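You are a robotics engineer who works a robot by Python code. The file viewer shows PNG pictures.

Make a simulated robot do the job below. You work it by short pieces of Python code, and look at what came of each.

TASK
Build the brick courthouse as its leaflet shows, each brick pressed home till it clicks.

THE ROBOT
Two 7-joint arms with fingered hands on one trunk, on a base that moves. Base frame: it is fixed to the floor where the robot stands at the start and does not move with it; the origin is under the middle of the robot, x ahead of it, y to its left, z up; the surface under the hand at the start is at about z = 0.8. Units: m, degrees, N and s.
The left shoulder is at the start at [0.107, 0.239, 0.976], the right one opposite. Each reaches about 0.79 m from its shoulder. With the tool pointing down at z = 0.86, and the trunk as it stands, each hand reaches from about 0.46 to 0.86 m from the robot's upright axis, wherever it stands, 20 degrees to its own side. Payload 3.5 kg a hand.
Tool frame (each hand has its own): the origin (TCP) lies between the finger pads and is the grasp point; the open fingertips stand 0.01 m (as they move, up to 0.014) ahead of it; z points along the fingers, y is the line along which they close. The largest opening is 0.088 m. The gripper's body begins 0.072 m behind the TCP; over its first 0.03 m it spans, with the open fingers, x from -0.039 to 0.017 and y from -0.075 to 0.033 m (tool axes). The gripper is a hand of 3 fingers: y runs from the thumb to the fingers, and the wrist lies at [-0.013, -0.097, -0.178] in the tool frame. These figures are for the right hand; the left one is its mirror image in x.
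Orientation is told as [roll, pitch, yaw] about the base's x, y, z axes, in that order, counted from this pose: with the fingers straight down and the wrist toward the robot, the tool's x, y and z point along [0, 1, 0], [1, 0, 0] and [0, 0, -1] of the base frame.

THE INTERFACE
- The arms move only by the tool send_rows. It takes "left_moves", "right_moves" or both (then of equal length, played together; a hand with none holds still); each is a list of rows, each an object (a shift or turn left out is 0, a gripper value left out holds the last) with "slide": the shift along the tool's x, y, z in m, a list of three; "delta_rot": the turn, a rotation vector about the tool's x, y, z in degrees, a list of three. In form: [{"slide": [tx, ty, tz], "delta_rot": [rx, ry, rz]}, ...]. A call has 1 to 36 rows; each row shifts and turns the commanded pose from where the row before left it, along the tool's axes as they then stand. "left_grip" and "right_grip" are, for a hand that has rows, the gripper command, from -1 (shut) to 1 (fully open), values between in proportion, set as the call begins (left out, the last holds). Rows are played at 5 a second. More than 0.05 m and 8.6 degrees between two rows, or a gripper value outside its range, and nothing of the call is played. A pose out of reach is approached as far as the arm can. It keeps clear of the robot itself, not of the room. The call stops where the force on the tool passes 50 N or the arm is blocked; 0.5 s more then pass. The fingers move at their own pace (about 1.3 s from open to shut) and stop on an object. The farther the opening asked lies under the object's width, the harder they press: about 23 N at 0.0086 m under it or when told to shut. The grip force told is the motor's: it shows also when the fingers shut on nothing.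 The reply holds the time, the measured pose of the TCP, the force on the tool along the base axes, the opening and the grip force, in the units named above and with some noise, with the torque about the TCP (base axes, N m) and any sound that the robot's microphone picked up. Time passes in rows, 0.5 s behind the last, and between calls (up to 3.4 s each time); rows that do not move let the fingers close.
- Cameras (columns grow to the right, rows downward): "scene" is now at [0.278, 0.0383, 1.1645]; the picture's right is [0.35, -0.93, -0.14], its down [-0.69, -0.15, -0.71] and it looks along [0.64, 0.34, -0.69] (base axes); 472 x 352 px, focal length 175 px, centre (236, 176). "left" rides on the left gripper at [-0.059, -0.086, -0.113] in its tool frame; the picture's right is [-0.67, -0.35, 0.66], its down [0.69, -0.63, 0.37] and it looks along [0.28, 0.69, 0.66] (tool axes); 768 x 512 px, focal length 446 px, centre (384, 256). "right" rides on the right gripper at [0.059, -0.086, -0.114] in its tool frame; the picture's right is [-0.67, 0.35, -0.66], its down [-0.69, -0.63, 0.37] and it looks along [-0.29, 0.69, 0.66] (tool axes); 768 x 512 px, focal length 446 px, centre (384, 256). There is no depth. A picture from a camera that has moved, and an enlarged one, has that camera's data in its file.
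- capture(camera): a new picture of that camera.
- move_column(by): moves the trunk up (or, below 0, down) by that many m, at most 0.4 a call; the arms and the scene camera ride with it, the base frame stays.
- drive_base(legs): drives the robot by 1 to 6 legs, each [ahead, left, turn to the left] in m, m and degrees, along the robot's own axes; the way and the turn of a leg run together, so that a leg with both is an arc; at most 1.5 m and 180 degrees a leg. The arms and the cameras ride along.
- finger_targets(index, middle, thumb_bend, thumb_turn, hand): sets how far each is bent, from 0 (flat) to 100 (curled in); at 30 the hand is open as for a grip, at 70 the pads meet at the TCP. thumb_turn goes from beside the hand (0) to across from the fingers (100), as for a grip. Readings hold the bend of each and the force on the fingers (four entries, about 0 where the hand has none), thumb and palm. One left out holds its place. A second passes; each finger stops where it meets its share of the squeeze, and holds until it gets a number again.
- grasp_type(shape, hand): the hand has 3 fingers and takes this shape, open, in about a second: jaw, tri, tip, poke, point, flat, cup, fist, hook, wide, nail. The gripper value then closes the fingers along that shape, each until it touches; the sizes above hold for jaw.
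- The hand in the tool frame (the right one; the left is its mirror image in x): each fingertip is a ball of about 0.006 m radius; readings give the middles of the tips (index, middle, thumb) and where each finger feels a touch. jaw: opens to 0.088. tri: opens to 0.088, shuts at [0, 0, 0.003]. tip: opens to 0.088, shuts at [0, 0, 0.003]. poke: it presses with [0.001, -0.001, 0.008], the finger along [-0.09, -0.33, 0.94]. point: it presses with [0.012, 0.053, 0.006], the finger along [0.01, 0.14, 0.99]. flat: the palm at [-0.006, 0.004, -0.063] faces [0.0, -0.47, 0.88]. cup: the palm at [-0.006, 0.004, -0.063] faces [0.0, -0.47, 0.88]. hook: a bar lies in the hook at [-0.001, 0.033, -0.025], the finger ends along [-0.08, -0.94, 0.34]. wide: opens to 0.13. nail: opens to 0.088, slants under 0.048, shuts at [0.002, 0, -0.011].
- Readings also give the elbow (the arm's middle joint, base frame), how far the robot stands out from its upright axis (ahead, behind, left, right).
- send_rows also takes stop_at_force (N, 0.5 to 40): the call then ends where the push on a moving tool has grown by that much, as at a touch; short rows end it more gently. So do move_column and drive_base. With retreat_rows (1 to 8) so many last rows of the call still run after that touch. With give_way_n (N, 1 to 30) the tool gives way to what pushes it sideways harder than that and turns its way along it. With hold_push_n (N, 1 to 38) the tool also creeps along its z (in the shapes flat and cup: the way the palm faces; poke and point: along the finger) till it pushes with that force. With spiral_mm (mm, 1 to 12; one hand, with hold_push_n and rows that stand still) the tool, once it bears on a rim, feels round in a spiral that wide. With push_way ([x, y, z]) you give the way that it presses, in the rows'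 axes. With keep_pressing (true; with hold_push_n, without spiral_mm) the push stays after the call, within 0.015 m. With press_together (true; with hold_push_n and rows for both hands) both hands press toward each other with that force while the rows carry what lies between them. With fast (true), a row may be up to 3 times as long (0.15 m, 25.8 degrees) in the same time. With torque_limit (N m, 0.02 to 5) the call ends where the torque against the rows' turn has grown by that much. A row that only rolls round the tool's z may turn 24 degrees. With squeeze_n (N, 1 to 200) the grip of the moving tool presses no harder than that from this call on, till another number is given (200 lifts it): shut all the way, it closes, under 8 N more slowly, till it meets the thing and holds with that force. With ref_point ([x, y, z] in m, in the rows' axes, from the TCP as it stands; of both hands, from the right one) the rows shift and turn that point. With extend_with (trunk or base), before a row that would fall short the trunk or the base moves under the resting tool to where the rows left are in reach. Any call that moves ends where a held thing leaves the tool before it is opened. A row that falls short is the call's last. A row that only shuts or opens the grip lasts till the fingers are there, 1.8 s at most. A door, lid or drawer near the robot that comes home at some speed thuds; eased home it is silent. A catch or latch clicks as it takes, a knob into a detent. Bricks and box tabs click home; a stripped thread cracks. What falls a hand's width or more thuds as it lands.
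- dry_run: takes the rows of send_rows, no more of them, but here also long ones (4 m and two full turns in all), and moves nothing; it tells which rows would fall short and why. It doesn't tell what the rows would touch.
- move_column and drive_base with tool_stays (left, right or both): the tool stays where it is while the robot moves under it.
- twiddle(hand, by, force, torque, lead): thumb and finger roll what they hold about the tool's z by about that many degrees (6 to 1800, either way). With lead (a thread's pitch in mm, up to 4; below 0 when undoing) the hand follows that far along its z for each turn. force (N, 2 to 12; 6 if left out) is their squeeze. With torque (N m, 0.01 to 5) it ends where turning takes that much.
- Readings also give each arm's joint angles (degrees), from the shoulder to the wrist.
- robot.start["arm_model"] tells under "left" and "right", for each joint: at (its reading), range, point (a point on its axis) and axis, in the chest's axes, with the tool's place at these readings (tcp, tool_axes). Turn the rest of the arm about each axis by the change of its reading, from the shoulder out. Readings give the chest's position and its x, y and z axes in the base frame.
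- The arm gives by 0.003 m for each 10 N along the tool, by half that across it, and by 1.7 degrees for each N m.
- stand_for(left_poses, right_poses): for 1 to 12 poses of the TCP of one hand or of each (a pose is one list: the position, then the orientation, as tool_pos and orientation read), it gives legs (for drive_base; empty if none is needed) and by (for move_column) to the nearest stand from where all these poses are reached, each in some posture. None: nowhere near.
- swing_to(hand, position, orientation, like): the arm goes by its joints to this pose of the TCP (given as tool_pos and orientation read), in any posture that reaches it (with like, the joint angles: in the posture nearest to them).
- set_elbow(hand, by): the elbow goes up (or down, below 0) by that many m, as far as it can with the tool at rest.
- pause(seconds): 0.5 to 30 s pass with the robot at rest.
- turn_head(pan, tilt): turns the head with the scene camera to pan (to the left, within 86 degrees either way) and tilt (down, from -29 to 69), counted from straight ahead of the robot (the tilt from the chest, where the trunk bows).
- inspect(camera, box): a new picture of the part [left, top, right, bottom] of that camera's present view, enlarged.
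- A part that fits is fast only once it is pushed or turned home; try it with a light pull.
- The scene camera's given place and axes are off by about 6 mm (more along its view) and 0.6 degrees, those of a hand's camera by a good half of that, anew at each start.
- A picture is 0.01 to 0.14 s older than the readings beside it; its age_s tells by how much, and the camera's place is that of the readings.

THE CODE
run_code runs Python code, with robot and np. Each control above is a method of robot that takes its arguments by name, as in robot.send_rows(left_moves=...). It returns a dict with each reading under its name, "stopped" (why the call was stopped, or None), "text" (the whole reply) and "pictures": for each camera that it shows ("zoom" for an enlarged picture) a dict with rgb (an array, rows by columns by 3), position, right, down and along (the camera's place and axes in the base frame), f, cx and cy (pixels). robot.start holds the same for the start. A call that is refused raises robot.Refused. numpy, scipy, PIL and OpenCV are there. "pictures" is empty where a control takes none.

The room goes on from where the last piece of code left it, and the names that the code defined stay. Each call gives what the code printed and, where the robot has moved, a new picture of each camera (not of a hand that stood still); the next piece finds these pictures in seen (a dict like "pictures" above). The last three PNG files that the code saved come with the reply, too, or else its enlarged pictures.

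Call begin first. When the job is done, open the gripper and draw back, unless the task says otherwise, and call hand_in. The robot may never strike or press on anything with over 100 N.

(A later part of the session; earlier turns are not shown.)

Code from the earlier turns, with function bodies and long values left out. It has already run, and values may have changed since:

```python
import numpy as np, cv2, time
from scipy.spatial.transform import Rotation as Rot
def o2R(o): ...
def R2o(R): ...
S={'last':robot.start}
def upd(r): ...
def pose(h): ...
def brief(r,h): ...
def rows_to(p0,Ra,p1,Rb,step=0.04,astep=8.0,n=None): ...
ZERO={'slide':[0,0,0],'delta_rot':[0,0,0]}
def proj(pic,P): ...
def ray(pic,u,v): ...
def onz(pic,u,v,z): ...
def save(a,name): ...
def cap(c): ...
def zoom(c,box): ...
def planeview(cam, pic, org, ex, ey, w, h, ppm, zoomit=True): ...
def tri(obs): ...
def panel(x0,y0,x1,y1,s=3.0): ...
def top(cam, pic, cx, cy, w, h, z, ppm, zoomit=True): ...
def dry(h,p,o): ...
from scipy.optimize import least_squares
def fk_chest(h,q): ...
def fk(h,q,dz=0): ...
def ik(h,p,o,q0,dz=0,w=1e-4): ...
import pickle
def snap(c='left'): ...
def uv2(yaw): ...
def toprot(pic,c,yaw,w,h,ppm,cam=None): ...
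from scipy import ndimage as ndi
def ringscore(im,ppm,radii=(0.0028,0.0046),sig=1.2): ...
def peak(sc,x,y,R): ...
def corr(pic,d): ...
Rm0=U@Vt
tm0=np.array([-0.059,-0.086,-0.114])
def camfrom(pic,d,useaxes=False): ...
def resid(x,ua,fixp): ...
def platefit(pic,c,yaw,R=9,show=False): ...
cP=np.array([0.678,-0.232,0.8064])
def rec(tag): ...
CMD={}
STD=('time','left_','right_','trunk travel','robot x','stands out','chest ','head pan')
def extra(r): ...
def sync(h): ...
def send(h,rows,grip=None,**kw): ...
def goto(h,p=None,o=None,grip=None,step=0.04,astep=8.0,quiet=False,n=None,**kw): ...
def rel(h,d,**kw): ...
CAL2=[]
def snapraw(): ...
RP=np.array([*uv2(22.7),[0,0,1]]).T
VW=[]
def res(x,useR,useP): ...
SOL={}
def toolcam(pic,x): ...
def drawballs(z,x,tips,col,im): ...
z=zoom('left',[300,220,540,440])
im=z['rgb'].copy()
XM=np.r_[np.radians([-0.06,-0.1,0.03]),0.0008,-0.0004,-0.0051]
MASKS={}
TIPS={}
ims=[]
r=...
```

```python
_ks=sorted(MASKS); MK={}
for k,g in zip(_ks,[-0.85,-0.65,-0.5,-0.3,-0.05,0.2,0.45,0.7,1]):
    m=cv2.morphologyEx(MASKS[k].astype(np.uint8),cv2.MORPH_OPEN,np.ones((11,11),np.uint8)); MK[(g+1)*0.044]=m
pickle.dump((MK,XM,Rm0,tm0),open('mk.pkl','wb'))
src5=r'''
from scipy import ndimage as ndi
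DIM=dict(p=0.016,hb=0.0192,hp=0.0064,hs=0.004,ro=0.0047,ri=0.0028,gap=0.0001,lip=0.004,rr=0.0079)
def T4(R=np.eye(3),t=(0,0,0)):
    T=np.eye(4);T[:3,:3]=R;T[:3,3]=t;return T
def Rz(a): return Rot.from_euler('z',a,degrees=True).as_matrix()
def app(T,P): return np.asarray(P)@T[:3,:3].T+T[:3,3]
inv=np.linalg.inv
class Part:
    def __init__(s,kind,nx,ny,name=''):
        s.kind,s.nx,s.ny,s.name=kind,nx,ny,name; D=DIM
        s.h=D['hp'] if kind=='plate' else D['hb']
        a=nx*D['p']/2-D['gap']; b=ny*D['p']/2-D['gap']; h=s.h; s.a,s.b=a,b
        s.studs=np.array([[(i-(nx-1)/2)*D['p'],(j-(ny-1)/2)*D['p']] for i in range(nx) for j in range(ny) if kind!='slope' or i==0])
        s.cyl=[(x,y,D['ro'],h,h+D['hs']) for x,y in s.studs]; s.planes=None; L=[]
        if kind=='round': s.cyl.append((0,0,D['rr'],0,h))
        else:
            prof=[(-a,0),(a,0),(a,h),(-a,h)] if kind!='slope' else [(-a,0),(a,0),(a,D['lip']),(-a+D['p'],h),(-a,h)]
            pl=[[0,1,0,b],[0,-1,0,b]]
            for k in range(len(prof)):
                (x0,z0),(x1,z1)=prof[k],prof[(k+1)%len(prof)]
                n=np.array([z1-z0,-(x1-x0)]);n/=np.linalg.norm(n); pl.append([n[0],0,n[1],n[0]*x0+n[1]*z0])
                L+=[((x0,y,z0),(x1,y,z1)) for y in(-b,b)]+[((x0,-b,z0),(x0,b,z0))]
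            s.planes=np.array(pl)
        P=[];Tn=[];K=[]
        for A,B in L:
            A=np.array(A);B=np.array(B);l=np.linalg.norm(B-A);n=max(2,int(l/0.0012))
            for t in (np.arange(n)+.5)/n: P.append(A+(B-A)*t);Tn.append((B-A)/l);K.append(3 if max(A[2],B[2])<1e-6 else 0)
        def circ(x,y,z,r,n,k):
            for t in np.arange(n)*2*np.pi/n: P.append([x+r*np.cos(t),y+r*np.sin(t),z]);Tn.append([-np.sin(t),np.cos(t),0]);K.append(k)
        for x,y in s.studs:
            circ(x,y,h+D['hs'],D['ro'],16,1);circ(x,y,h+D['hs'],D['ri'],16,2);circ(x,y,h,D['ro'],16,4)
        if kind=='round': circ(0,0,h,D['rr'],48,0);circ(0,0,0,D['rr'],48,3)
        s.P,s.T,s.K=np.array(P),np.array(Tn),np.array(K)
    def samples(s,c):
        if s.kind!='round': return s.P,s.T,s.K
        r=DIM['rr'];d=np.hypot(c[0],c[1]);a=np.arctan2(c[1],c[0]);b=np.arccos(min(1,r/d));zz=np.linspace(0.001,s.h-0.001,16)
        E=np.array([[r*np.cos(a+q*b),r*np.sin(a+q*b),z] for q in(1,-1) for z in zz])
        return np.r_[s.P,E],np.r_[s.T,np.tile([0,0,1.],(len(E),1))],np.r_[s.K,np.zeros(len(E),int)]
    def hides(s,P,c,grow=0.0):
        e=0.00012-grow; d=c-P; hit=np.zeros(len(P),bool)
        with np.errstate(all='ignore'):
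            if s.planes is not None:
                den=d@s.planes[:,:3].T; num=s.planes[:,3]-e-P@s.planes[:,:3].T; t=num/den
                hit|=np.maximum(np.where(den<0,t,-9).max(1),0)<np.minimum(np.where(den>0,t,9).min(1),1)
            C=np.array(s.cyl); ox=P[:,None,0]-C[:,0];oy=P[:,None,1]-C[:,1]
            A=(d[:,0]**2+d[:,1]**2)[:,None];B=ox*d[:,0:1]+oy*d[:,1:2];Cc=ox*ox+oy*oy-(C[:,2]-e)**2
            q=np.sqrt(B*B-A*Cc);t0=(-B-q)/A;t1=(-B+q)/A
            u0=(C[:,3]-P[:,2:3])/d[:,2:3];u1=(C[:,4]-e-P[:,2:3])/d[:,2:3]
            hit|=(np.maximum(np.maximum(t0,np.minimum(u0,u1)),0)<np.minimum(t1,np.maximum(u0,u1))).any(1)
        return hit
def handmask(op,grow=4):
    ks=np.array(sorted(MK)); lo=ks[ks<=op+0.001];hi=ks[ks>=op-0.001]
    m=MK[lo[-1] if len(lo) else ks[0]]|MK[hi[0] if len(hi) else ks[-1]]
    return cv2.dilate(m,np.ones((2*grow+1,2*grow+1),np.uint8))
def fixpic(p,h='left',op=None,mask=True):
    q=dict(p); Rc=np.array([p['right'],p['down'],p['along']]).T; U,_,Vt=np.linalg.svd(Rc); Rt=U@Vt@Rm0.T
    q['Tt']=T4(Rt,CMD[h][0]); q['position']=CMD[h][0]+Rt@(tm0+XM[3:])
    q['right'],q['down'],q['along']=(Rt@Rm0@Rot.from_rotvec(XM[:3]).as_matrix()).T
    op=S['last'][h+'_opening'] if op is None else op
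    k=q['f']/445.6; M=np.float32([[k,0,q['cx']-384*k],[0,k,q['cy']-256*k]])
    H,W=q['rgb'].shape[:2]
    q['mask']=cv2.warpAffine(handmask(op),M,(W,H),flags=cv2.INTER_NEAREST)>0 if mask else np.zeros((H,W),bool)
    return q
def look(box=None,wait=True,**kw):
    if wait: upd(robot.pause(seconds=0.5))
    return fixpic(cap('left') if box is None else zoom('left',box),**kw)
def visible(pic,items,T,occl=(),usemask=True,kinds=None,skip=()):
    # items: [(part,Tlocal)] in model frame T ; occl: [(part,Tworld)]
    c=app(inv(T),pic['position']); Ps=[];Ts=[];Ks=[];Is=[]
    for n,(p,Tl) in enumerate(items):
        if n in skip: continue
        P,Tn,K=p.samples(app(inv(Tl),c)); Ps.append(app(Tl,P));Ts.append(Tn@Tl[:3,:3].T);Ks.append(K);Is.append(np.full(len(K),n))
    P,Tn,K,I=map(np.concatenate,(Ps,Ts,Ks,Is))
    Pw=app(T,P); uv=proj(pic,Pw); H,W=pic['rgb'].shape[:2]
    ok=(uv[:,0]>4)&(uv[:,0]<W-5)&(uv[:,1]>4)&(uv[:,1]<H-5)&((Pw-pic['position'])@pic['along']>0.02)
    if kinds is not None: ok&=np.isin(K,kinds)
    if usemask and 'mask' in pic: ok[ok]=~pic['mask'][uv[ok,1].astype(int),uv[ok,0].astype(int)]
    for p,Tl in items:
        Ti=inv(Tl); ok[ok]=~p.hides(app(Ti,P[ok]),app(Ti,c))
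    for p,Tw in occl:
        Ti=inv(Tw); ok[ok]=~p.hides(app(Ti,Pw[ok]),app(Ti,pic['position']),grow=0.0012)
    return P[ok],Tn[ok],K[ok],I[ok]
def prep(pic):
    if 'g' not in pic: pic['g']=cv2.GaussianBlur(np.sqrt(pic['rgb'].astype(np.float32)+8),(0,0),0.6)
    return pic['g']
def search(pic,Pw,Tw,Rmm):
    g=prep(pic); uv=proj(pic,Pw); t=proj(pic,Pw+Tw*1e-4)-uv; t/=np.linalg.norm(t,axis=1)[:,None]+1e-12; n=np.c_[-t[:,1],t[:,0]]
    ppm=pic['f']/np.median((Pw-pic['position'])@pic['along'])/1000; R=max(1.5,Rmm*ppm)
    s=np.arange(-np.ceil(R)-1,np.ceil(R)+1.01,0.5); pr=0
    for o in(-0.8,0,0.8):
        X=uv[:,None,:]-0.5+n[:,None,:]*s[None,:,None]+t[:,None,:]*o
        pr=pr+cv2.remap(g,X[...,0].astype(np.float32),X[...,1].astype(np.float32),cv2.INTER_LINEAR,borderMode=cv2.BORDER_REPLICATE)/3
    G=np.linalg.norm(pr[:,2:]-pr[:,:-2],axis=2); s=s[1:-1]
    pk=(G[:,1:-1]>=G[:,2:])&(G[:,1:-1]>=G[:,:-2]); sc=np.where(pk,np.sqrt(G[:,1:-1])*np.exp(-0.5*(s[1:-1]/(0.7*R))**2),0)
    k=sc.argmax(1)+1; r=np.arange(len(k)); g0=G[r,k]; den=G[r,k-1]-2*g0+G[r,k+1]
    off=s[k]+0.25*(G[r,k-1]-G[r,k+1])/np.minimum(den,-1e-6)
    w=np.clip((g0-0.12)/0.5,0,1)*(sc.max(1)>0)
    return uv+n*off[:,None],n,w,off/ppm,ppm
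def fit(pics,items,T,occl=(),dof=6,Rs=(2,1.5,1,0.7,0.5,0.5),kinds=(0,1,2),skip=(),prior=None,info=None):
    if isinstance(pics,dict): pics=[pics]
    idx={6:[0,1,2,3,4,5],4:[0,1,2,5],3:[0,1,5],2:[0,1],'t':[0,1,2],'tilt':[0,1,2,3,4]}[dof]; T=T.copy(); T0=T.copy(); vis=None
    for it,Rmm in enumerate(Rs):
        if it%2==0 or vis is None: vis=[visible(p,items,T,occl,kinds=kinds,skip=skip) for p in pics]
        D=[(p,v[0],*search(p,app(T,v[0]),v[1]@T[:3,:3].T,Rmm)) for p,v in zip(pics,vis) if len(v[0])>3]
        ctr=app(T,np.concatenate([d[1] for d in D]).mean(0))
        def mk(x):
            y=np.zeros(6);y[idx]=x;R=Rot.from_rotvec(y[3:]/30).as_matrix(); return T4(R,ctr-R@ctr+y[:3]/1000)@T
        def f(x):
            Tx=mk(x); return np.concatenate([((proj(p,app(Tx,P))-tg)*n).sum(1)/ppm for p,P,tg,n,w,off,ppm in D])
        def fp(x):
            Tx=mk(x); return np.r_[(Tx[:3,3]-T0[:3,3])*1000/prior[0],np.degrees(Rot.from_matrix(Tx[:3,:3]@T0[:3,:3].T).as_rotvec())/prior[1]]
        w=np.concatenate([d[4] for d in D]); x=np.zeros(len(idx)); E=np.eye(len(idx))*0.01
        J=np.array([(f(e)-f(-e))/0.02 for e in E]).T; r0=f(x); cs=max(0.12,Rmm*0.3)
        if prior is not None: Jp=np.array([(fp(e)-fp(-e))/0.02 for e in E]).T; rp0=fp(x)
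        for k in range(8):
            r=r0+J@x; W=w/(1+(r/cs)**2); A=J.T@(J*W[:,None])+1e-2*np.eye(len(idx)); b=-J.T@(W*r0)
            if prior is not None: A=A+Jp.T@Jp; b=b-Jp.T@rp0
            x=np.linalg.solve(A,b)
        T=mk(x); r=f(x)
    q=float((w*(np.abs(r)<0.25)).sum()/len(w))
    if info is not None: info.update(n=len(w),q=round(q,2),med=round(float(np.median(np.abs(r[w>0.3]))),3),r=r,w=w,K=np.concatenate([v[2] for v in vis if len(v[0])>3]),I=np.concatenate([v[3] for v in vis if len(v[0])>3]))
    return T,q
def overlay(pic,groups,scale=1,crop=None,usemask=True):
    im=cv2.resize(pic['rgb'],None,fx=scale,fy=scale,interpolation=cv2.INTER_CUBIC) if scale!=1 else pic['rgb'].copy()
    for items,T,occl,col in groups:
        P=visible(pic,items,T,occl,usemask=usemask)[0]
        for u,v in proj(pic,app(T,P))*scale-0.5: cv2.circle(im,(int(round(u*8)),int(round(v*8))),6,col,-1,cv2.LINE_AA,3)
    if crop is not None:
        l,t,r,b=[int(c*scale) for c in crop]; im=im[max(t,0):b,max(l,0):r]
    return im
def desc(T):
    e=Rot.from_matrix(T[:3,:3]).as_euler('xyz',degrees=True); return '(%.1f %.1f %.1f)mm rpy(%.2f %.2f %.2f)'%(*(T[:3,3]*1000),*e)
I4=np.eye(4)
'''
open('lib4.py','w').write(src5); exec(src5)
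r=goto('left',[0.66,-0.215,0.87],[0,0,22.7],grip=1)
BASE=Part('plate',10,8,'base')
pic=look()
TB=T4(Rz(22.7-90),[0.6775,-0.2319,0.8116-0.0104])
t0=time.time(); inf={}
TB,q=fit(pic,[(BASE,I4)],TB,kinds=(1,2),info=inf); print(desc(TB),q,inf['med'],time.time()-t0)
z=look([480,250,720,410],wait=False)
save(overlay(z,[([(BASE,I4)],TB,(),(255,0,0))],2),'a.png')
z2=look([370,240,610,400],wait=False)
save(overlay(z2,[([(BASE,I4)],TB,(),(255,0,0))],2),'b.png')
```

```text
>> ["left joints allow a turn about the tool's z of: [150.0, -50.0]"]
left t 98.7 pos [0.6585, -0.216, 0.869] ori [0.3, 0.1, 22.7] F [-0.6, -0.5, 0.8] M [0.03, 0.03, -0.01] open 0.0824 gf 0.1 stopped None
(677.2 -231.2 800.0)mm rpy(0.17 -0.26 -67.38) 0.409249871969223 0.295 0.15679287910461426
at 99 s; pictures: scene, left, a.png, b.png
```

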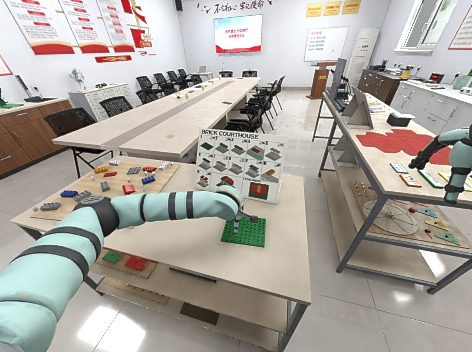

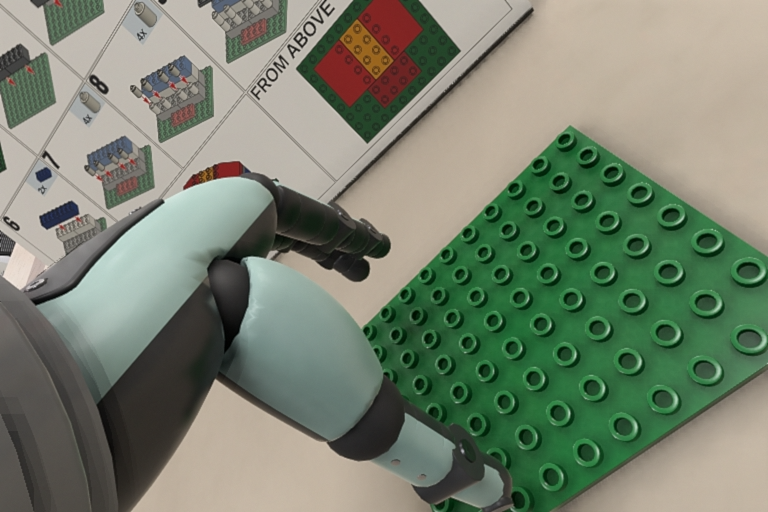

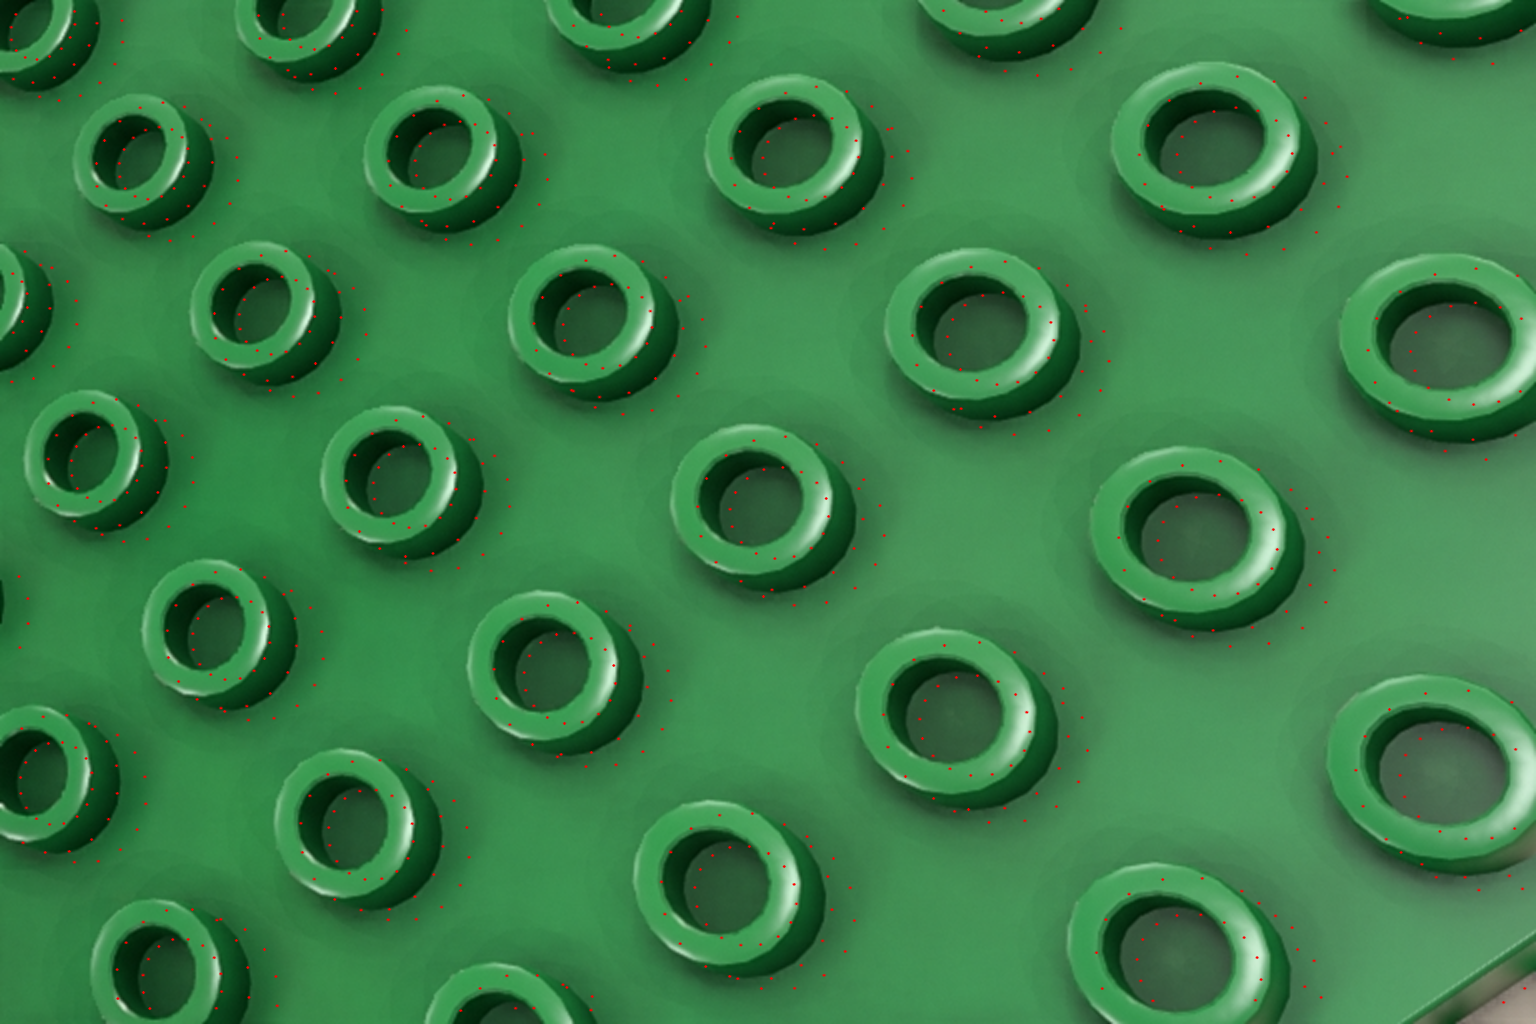

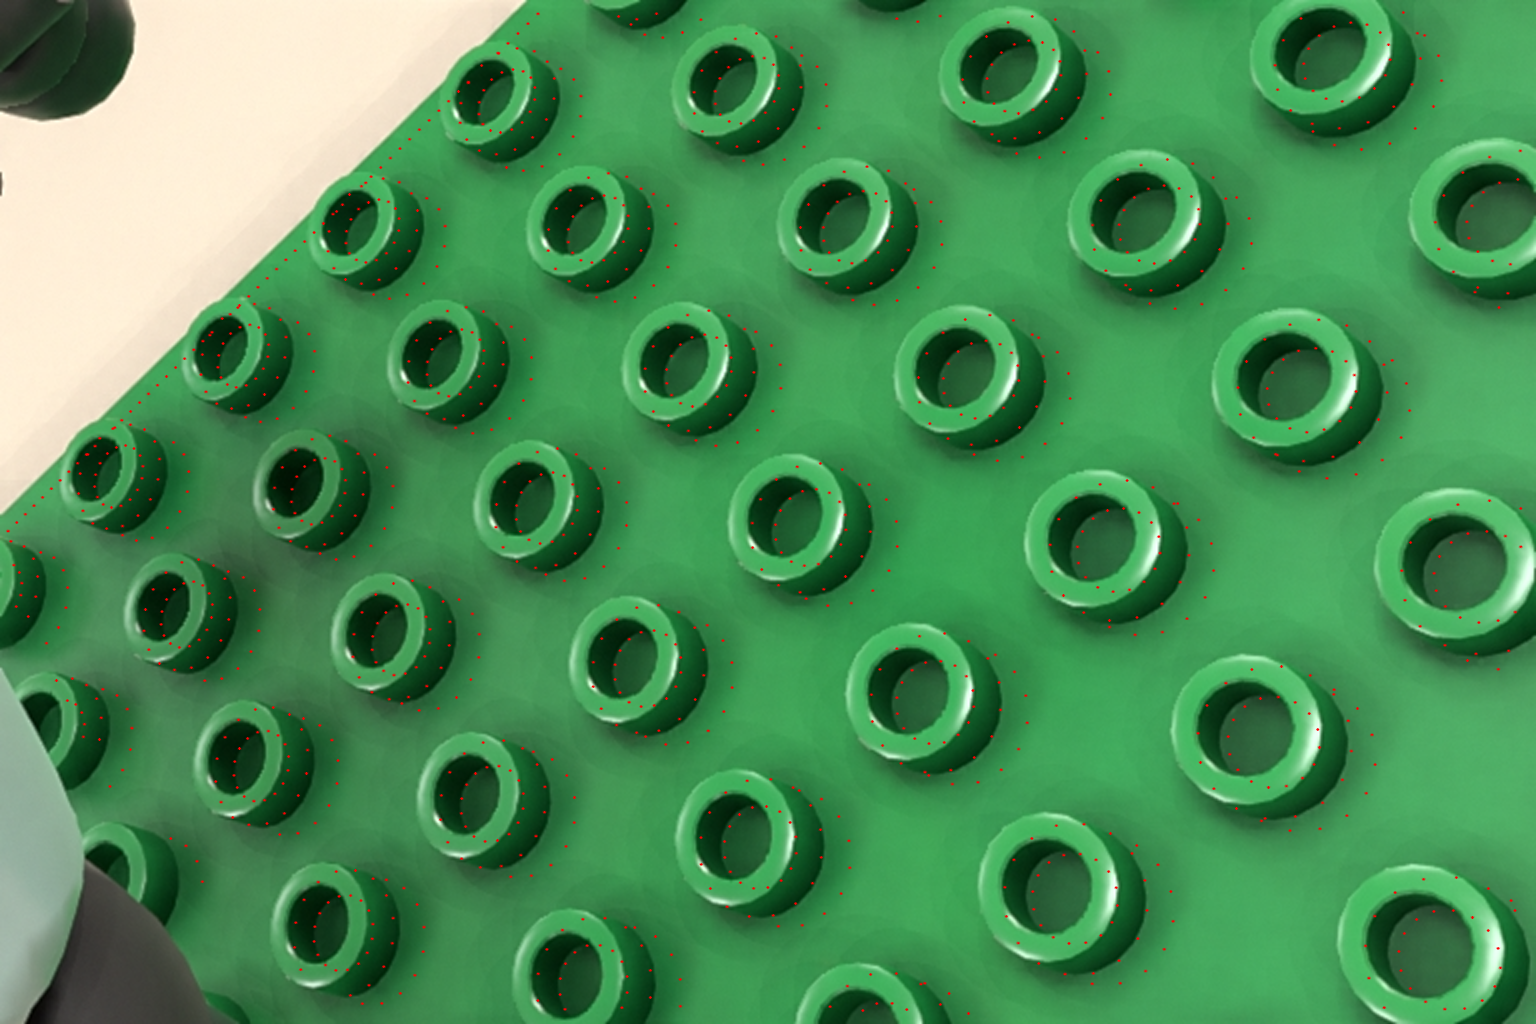

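```python
src6=r'''
def _samples(s,c):
    P,T,K=s.P,s.T,s.K; D=DIM
    th=np.arange(16)*2*np.pi/16; e=np.c_[np.cos(th),np.sin(th)]
    ctr=np.repeat(s.studs,16,0); E=np.tile(e,(len(s.studs),1)); B=np.c_[ctr+E*D['ri'],np.full(len(E),s.h)]
    if c[2]>s.h+D['hs']+0.005:
        Q=B+(c-B)*((D['hs']+0.00005)/(c[2]-s.h)); ok=np.linalg.norm(Q[:,:2]-ctr,axis=1)<D['ri']-0.0004
        P=np.r_[P,Q[ok]];T=np.r_[T,np.c_[-E[ok,1],E[ok,0],np.zeros(ok.sum())]];K=np.r_[K,np.full(ok.sum(),5)]
    if s.kind!='round': return P,T,K
    r=D['rr'];d=np.hypot(c[0],c[1]);a=np.arctan2(c[1],c[0]);b=np.arccos(min(1,r/d));zz=np.linspace(0.001,s.h-0.001,16)
    E=np.array([[r*np.cos(a+q*b),r*np.sin(a+q*b),z] for q in(1,-1) for z in zz])
    return np.r_[P,E],np.r_[T,np.tile([0,0,1.],(len(E),1))],np.r_[K,np.zeros(len(E),int)]
Part.samples=_samples
def tens(pic,sig):
    key=('t',round(sig,1))
    if key not in pic:
        g=prep(pic); gx=cv2.Sobel(g,cv2.CV_32F,1,0)/4;gy=cv2.Sobel(g,cv2.CV_32F,0,1)/4
        a=(gx*gx).sum(2);b=(gx*gy).sum(2);c=(gy*gy).sum(2); m=np.sqrt(a+c)+1e-6; w=np.tanh(m/1.2)/(m*m)
        t=np.dstack([(a-c)*w,2*b*w]); pic[key]=cv2.GaussianBlur(t,(0,0),max(sig,0.3))
    return pic[key]
def shiftscore(pic,Pw,Tw,sh,sig):
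    uv=proj(pic,Pw); t=proj(pic,Pw+Tw*1e-4)-uv; th=2*np.arctan2(t[:,0],-t[:,1]); tt=tens(pic,sig)
    X=(uv[None]-0.5+sh[:,None]).astype(np.float32); v=cv2.remap(tt,X[...,0],X[...,1],cv2.INTER_LINEAR)
    return (v[...,0]@np.cos(th)+v[...,1]@np.sin(th))/len(th)
def coarse(pic,items,T,occl=(),R=4,yaws=(0,),dzs=(0,),step=0.4,skip=(),kinds=None,nmax=900,rots=None):
    # search: shift in the horizontal plane (as image shift), yaw, height
    P,Tn,K,I=visible(pic,items,T,occl,skip=skip,kinds=kinds)
    if len(P)>nmax: k=np.random.default_rng(0).choice(len(P),nmax,replace=False);P=P[k];Tn=Tn[k]
    ctr=app(T,P.mean(0)); ppm=pic['f']/((ctr-pic['position'])@pic['along'])/1000
    g=np.arange(-R,R+1e-6,step); XY=np.array([(a,b,0) for a in g for b in g if a*a+b*b<=R*R*1.2])/1000
    best=(-9,None)
    if rots is None: rots=[Rz(y) for y in yaws]
    for Rr in rots:
        for dz in dzs:
            o=T[:3,3]; Tx=T4(Rr,o-Rr@o+[0,0,dz/1000])@T; c=app(Tx,P.mean(0))
            sh=proj(pic,c+XY)-proj(pic,c); s=shiftscore(pic,app(Tx,P),Tn@Tx[:3,:3].T,sh,max(0.5,step*ppm*0.6)); k=s.argmax()
            if s[k]>best[0]: best=(s[k],T4(t=XY[k])@Tx)
    return best[1],best[0]
'''
open('lib5.py','w').write(src6); exec(src6)
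TB=T4(Rz(22.7-90),[0.6775,-0.2319,0.8116-0.0104])
TB,s=coarse(pic,[(BASE,I4)],TB,kinds=(1,2)); print(desc(TB),s)
TB,q=fit([pic,z,z2],[(BASE,I4)],TB,kinds=(1,2),info=inf,Rs=(0.7,0.5,0.4,0.4)); print(desc(TB),q,inf['med'])
# measure radii and height
for zz in (z,z2):
  for kind,name in((1,'ro'),(2,'ri')):
    out=[]
    for dr in np.arange(-0.6,0.61,0.1):
        old=DIM[name]; DIM[name]=old+dr/1000; B2=Part('plate',10,8); P,Tn,K,I=visible(zz,[(B2,I4)],TB,kinds=(kind,)); DIM[name]=old
        out.append(shiftscore(zz,app(TB,P),Tn@TB[:3,:3].T,np.zeros((1,2)),0.5)[0])
    print(name,np.round(out,2))
  for kind in (4,5,0):
    out=[]
    for hs in np.arange(2.6,5.01,0.2):
        old=DIM['hs']; DIM['hs']=hs/1000; B2=Part('plate',10,8); Tx=TB@T4(t=[0,0,old-hs/1000]); P,Tn,K,I=visible(zz,[(B2,I4)],Tx,kinds=(kind,)); DIM['hs']=old
        out.append(shiftscore(zz,app(Tx,P),Tn@TB[:3,:3].T,np.zeros((1,2)),0.5)[0])
    print('hs',kind,np.round(out,2))
save(overlay(z2,[([(BASE,I4)],TB,(),(255,0,0))],2,crop=[0,0,500,330]),'a.png')
```

```text
(678.3 -229.9 801.2)mm rpy(0.00 0.00 -67.30) 0.7100695604444919
(677.7 -230.3 801.8)mm rpy(-0.08 -0.09 -67.26) 0.9346643686294556 0.096
ro [0.34 0.38 0.43 0.57 0.78 0.88 0.82 0.57 0.31 0.2  0.18 0.18 0.19]
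ri [0.15 0.16 0.18 0.23 0.35 0.57 0.81 0.94 0.94 0.85 0.67 0.47 0.33]
hs 4 [0.4  0.4  0.41 0.44 0.51 0.66 0.81 0.86 0.86 0.78 0.63 0.5  0.41]
hs 5 [0.45 0.73 0.9  0.94 0.84 0.6  0.32 0.16 0.09 0.08 0.1  0.13 0.15]
hs 0 [0.96 0.91 0.84 0.79 0.79 0.81 0.8  0.74 0.57 0.43 0.28 0.22 0.21]
ro [0.37 0.4  0.46 0.61 0.79 0.86 0.81 0.64 0.41 0.26 0.18 0.14 0.13]
ri [0.13 0.16 0.22 0.34 0.53 0.75 0.91 0.96 0.94 0.84 0.67 0.51 0.39]
hs 4 [0.36 0.36 0.39 0.43 0.51 0.68 0.84 0.89 0.87 0.74 0.56 0.43 0.37]
hs 5 [0.26 0.56 0.83 0.92 0.82 0.53 0.22 0.08 0.03 0.05 0.11 0.15 0.18]
hs 0 [0.03 0.03 0.05 0.11 0.22 0.39 0.65 0.86 0.96 0.99 0.96 0.81 0.53]
at 99 s; pictures: a.png
```

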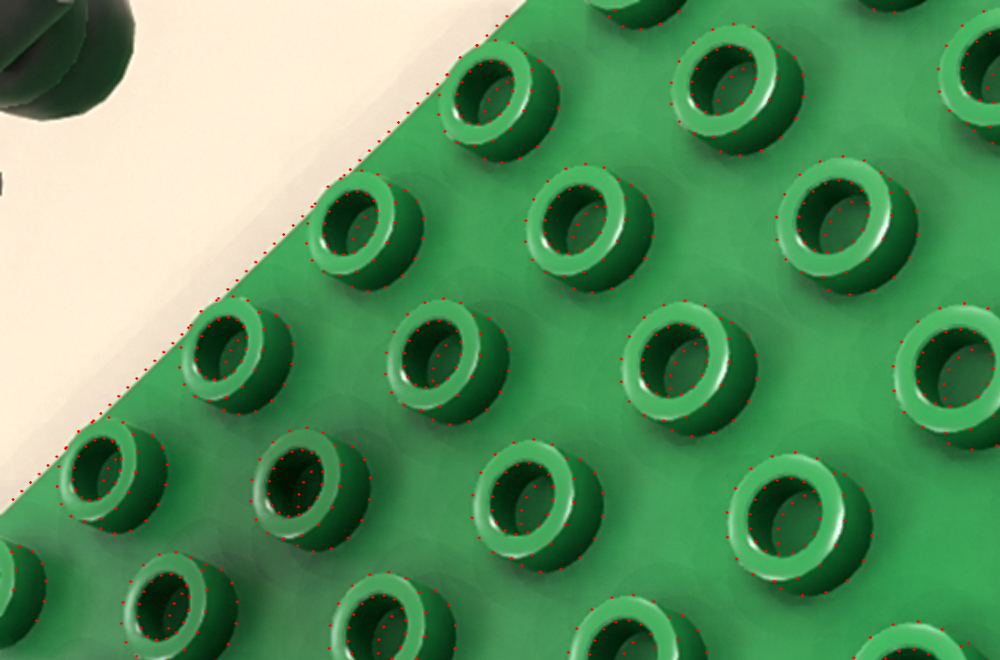

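```python
DIM.update(ro=0.0046,ri=0.00293,hs=0.00415,gap=0.00025,hd=0.0032)
src6=src6.replace("np.full(len(E),s.h)]","np.full(len(E),s.h+D['hs']-D['hd'])]").replace("((D['hs']+0.00005)/(c[2]-s.h))","((D['hd']+0.00005)/(c[2]-s.h-D['hs']+D['hd']))")
open('lib5.py','w').write(src6); exec(src6)
BASE=Part('plate',10,8,'base'); TB=TB@T4(t=[0,0,-0.00015])
src7=r'''
HD=18.0
EX=np.array([np.cos(np.radians(HD)),np.sin(np.radians(HD)),0]); EY=np.array([-EX[1],EX[0],0]); EZ=np.array([0,0,1.])
def tw(x,y,z=0): return EX*x+EY*y+EZ*z
def wt(p): return np.array([p[0]*EX[0]+p[1]*EX[1],p[0]*EY[0]+p[1]*EY[1]])
def basepos():
    b=S['last']['robot x, y, heading']; return (*wt(b),b[2])
def drive_to(x,y,hd=HD,**kw):
    b=S['last']['robot x, y, heading']; d=tw(x,y)[:2]-np.array(b[:2]); a=np.radians(b[2])
    leg=[float(d[0]*np.cos(a)+d[1]*np.sin(a)),float(-d[0]*np.sin(a)+d[1]*np.cos(a)),0.0]
    legs=[leg]
    if abs(hd-b[2])>0.7: legs.append([0,0,float(hd-b[2])])
    r=upd(robot.drive_base(legs=legs,**kw)); r2=upd(robot.pause(seconds=0.5)); sync('left'); sync('right')
    print('base at',np.round(basepos(),3),r['stopped'],extra(r)); return r
_extra=extra
def extra(r): return [l for l in r['text'].split('\n') if not l.startswith(STD) and 'joints allow a turn' not in l]
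'''
open('lib6.py','w').write(src7); exec(src7)
print(basepos(),wt(TB[:3,3]))
r=goto('left',tw(0.52,-0.38,1.0),[0,0,10])
r=drive_to(0.03,0.12)
r=upd(robot.turn_head(pan=15,tilt=38))
print(r['stands out'])
```

```text
(np.float64(-0.0033885848927043827), np.float64(-0.5492343101923121), 18.0) [ 0.5734 -0.4284]
left t 100.5 pos [0.611, -0.1989, 0.9987] ori [0.3, 0.0, 10.2] F [-0.1, -0.5, 0.1] M [0.02, 0.0, 0.0] open 0.0824 gf 0.0 stopped None
base at [ 0.034  0.119 17.7  ] None []
[0.584, 0.264, 0.512, 0.544]
at 106 s; pictures: scene, right, left
```

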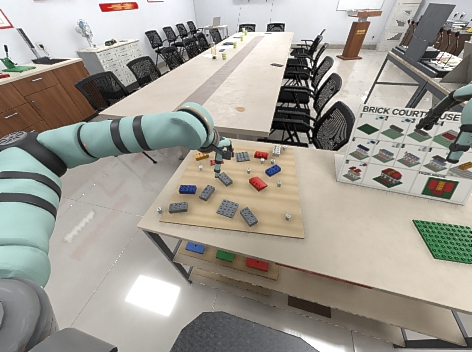

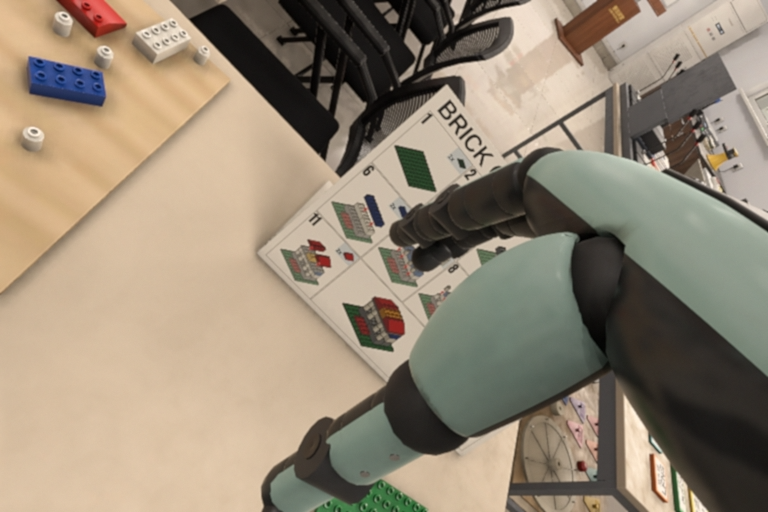

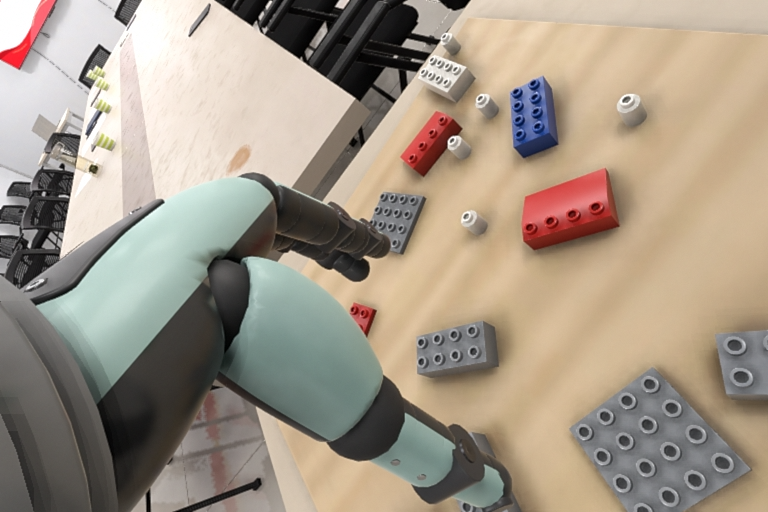

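```python
SV=[]
for p,o in [(tw(0.56,0.40,1.04),[-15,22,15]),(tw(0.58,0.56,1.04),[-15,22,20]),(tw(0.70,0.56,1.04),[-15,10,20]),(tw(0.72,0.36,1.04),[-15,10,20])]:
    r=goto('left',p,o); SV.append(look())
def toptab(pic,x,y,w,h,z,ppm): return toprot(pic,tw(x,y,z),HD,w,h,ppm)
ims=[toptab(p,0.70,0.30,0.62,0.62,0.826,1200) for p in SV]
save(np.vstack([np.hstack(ims[:2]),np.hstack(ims[2:])]),'a.png')
```

```text
left t 107.5 pos [0.4095, 0.5561, 1.0398] ori [-15.4, 21.6, 14.7] F [0.1, -0.7, -0.3] M [0.03, -0.03, 0.02] open 0.0824 gf 0.0 stopped None
left t 109.5 pos [0.3778, 0.7137, 1.0388] ori [-15.4, 21.8, 19.8] F [-0.7, 0.2, 0.4] M [-0.04, -0.02, 0.01] open 0.0824 gf 0.1 stopped None
left t 111.7 pos [0.4931, 0.7512, 1.0403] ori [-14.9, 10.1, 20.1] F [0.4, 0.7, 0.4] M [0.02, -0.01, -0.05] open 0.0824 gf 0.0 stopped None
left t 114.5 pos [0.5749, 0.5666, 1.0406] ori [-15.0, 10.0, 20.1] F [-0.8, 0.6, -0.7] M [0.01, 0.0, 0.01] open 0.0824 gf 0.0 stopped None
at 115 s; pictures: scene, left, a.png
```

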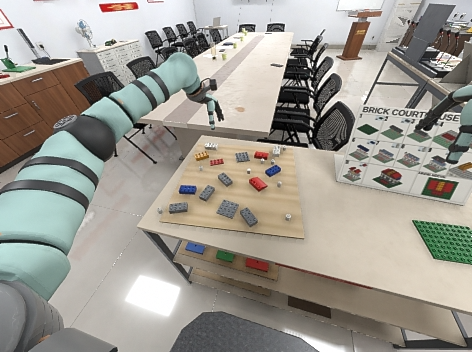

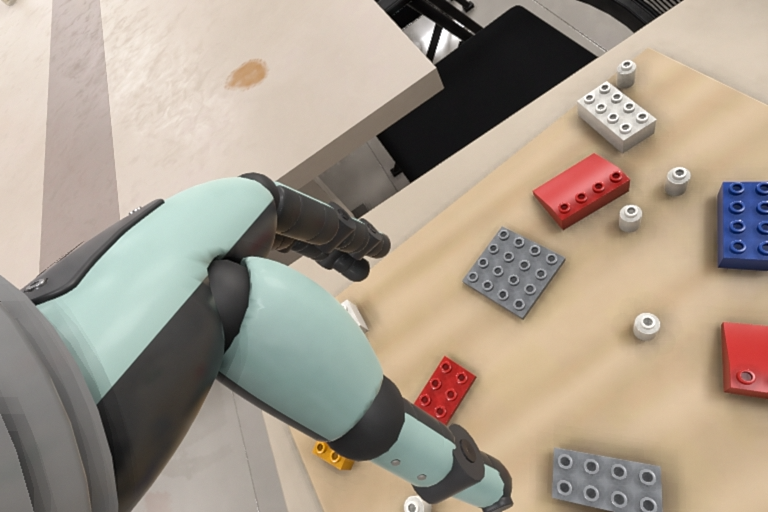

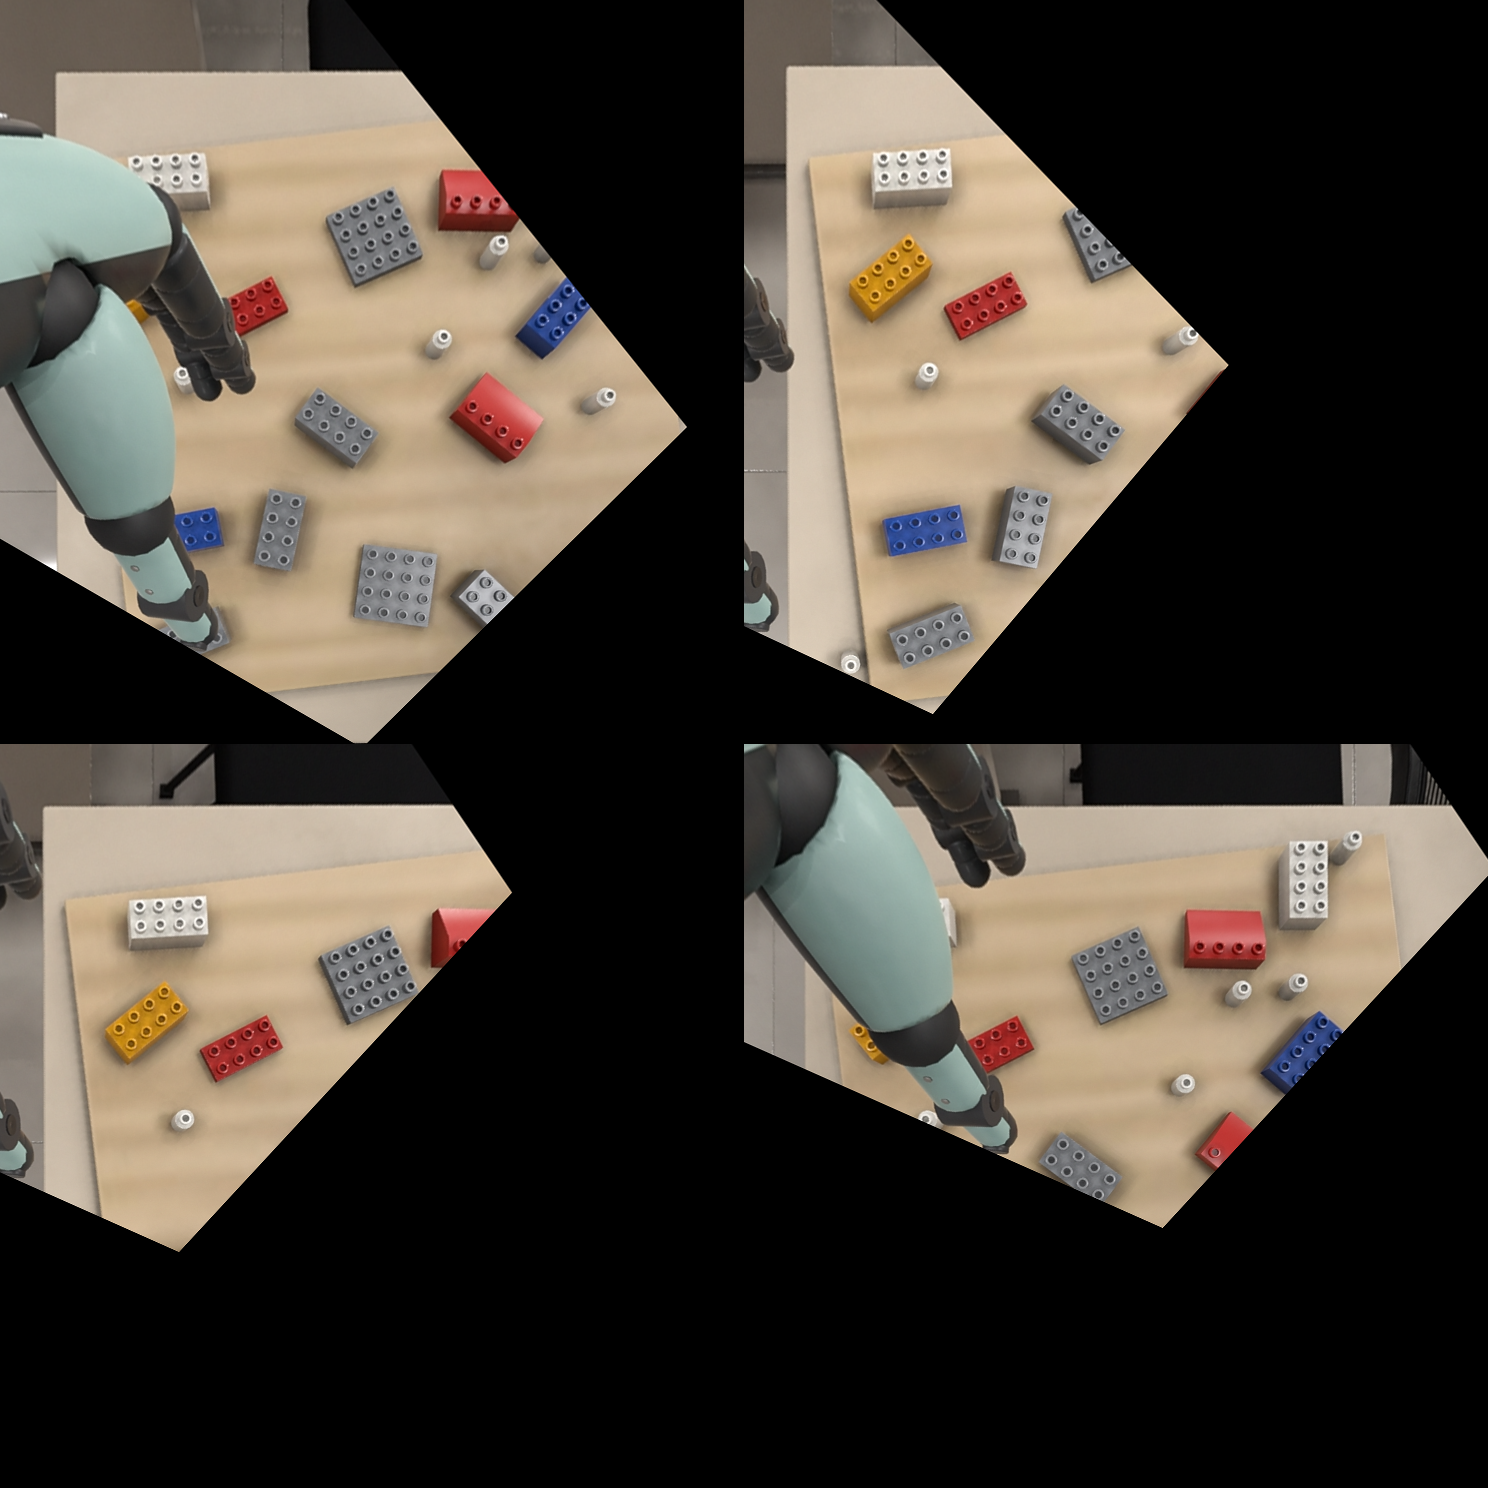

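```python
r=goto('left',tw(0.60,0.24,1.04),[-15,22,10]); SV.append(look())
r=goto('left',tw(0.52,0.27,1.02),[-15,25,0]); SV.append(look())
save(np.hstack([toptab(p,0.70,0.30,0.62,0.62,0.826,1200) for p in SV[4:]]),'a.png')
```

```text
left t 116.6 pos [0.4966, 0.4154, 1.0386] ori [-15.0, 21.7, 10.1] F [0.0, 0.4, 0.5] M [-0.03, 0.01, 0.01] open 0.0824 gf 0.1 stopped None
left t 118.4 pos [0.4106, 0.4188, 1.0199] ori [-15.2, 24.7, -0.2] F [-0.7, 0.1, -0.3] M [0.01, 0.01, 0.02] open 0.0824 gf 0.0 stopped None
at 119 s; pictures: scene, left, a.png
```

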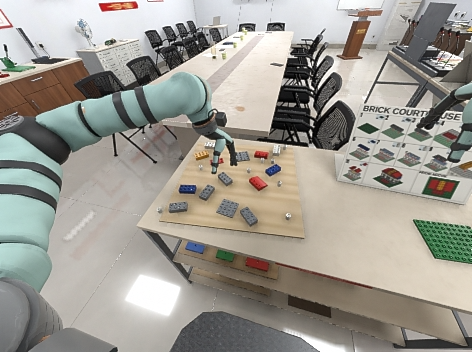

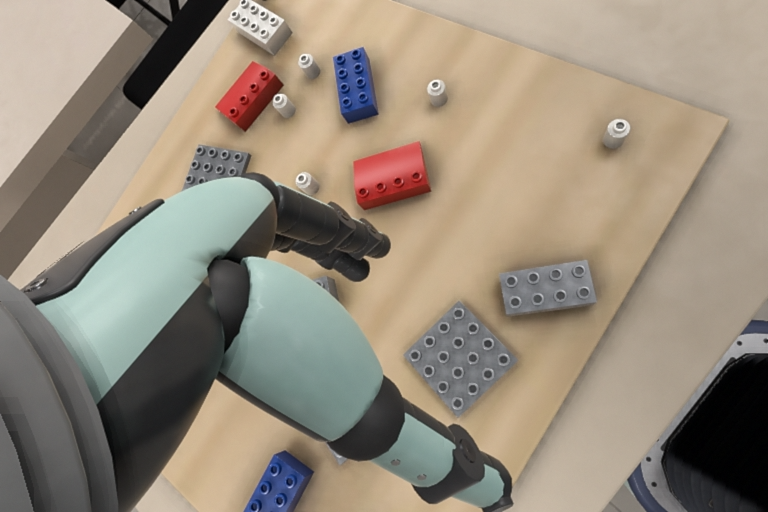

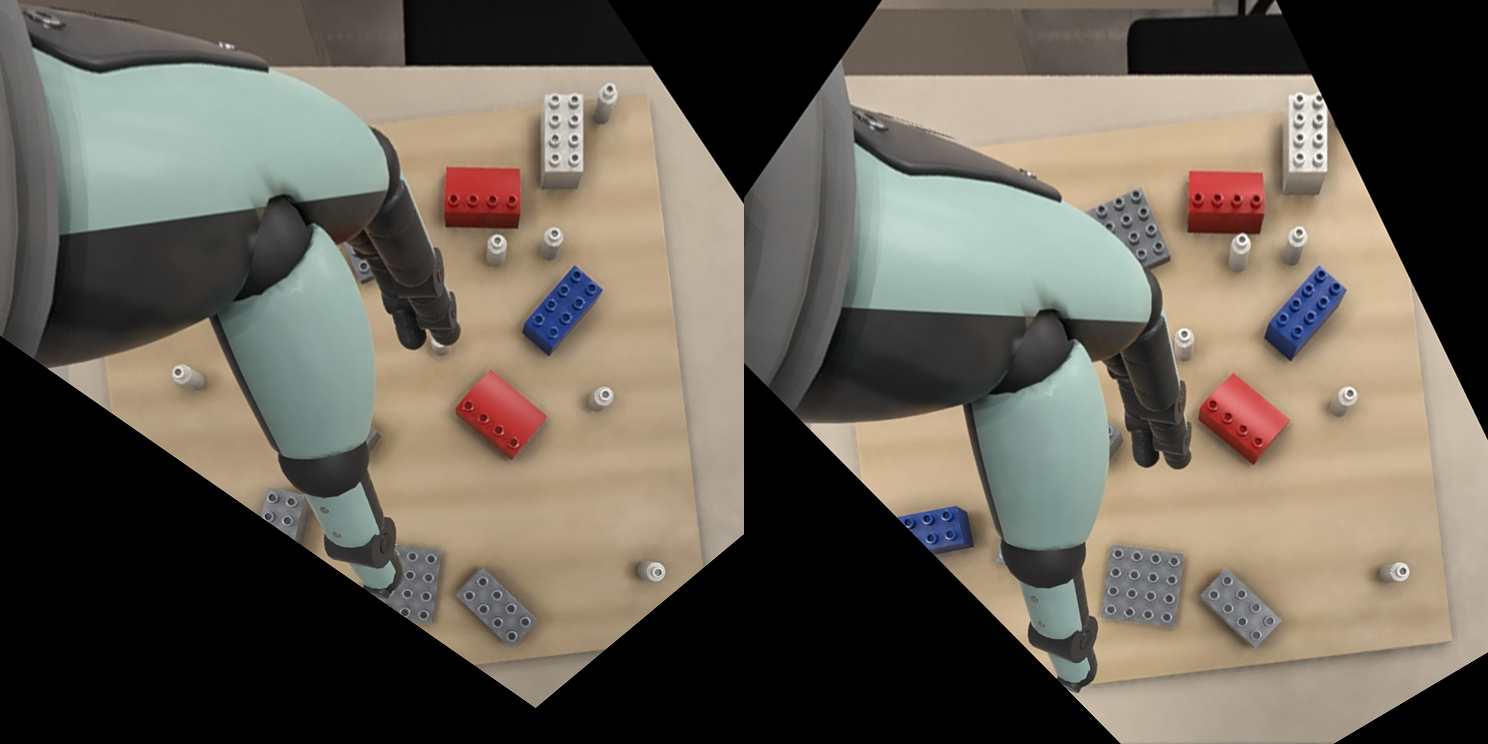

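```python
INIT={'G1':('brick',4,2,4,(498,606),-45),'G2':('brick',4,2,0,(336,424),-35),'G3':('brick',4,2,0,(280,530),79),'G4':('brick',4,2,1,(188,638),20),
'P1':('plate',4,4,5,(400,585),-8),'P2':('plate',4,4,3,(376,230),22),'S1':('slope',3,4,4,(491,424),50),'S2':('slope',3,4,3,(485,203),90),
'W1':('brick',4,2,2,(169,170),2),'W2':('brick',4,2,3,(566,133),90),'Y':('brick',4,2,2,(148,275),39),'RP':('plate',4,2,2,(243,303),26),
'Bl1':('brick',4,2,1,(181,530),11),'Bl2':('brick',4,2,4,(565,303),50),
'Ra':('round',1,1,3,(442,338),0),'Rb':('round',1,1,4,(605,396),0),'Rc':('round',1,1,3,(499,245),0),'Rd':('round',1,1,2,(185,374),0),'Re':('round',1,1,1,(106,663),0),'Rf':('round',1,1,3,(610,94),0),'Rg':('round',1,1,3,(555,238),0),'Rh':('round',1,1,4,(657,572),0)}
PARTS={};LOC={}
for n,(kind,nx,ny,v,(px,py),ang) in INIT.items():
    p=Part(kind,nx,ny,n); PARTS[n]=p; pic=SV[v]
    P=tw(1.01-py/1200,0.61-px/1200,0.826); zb=0.805 if n!='Re' else 0.802
    P=onz(pic,*proj(pic,P)[0],zb+p.h+DIM['hs']); R=Rz(HD-90+ang)
    T=T4(R,P-R@np.r_[p.studs.mean(0),p.h+DIM['hs']])
    T,s=coarse(pic,[(p,I4)],T,R=4,yaws=np.arange(-5,5.1,1) if kind!='round' else (0,),dzs=(-3,0,3),step=0.5)
    T,q=fit(pic,[(p,I4)],T,dof=4 if kind!='round' else 2,Rs=(1,0.8,0.6,0.6),kinds=None,info=inf)
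    LOC[n]=T; print(n,desc(T),wt(T[:3,3]).round(3),round(s,2),round(q,2))
save(overlay(SV[3],[([(PARTS[n],I4)],LOC[n],(),(0,255,0)) for n in LOC],3,crop=[440,40,768,340]),'a.png')
```

```text
G1 (417.7 341.7 807.8)mm rpy(0.00 0.00 -115.50) [0.503 0.196] 0.7 0.62
G2 (520.9 515.4 807.7)mm rpy(0.00 0.00 -108.72) [0.655 0.329] 0.63 0.52
G3 (423.6 533.5 809.3)mm rpy(0.00 0.00 6.15) [0.568 0.376] 0.67 0.63
G4 (315.6 579.6 809.9)mm rpy(0.00 0.00 -50.17) [0.479 0.454] 0.65 0.65
P1 (410.6 426.2 809.3)mm rpy(0.00 0.00 -79.67) [0.522 0.278] 0.66 0.62
P2 (691.3 535.3 806.5)mm rpy(0.00 0.00 -48.30) [0.823 0.295] 0.64 0.54
S1 (575.4 387.8 808.4)mm rpy(0.00 0.00 -21.26) [0.667 0.191] 0.62 0.44
S2 (749.2 460.4 806.0)mm rpy(0.00 0.00 16.55) [0.855 0.206] 0.62 0.39
W1 (675.1 713.4 810.3)mm rpy(0.00 0.00 -68.64) [0.863 0.47 ] 0.62 0.55
W2 (808.4 410.0 808.0)mm rpy(0.00 0.00 18.14) [0.896 0.14 ] 0.65 0.54
Y (590.8 704.2 806.9)mm rpy(0.00 0.00 -32.96) [0.779 0.487] 0.69 0.56
RP (598.2 618.9 807.1)mm rpy(0.00 0.00 -44.87) [0.76  0.404] 0.7 0.65
Bl1 (397.8 611.4 808.0)mm rpy(0.00 0.00 -61.13) [0.567 0.459] 0.69 0.67
Bl2 (674.7 366.1 805.2)mm rpy(0.00 0.00 -22.86) [0.755 0.14 ] 0.65 0.52
Ra (616.6 454.3 805.0)mm rpy(0.00 0.00 -72.00) [0.727 0.242] 0.74 0.72
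Rb (613.6 311.1 805.0)mm rpy(0.00 0.00 -72.00) [0.68  0.106] 0.67 0.64
Rc (705.6 433.5 805.0)mm rpy(0.00 0.00 -72.00) [0.805 0.194] 0.71 0.63
Rd (521.6 649.2 808.0)mm rpy(0.00 0.00 -72.00) [0.697 0.456] 0.78 0.63
Re (270.9 635.5 799.0)mm rpy(0.00 0.00 -72.00) [0.454 0.521] 0.8 0.7
Rf (853.0 384.4 805.0)mm rpy(0.00 0.00 -72.00) [0.93  0.102] 0.53 0.44
Rg (724.3 391.6 808.0)mm rpy(0.00 0.00 -72.00) [0.81  0.149] 0.58 0.43
Rh (487.6 223.0 802.0)mm rpy(0.00 0.00 -72.00) [0.533 0.061] 0.66 0.7
at 119 s; pictures: a.png
```

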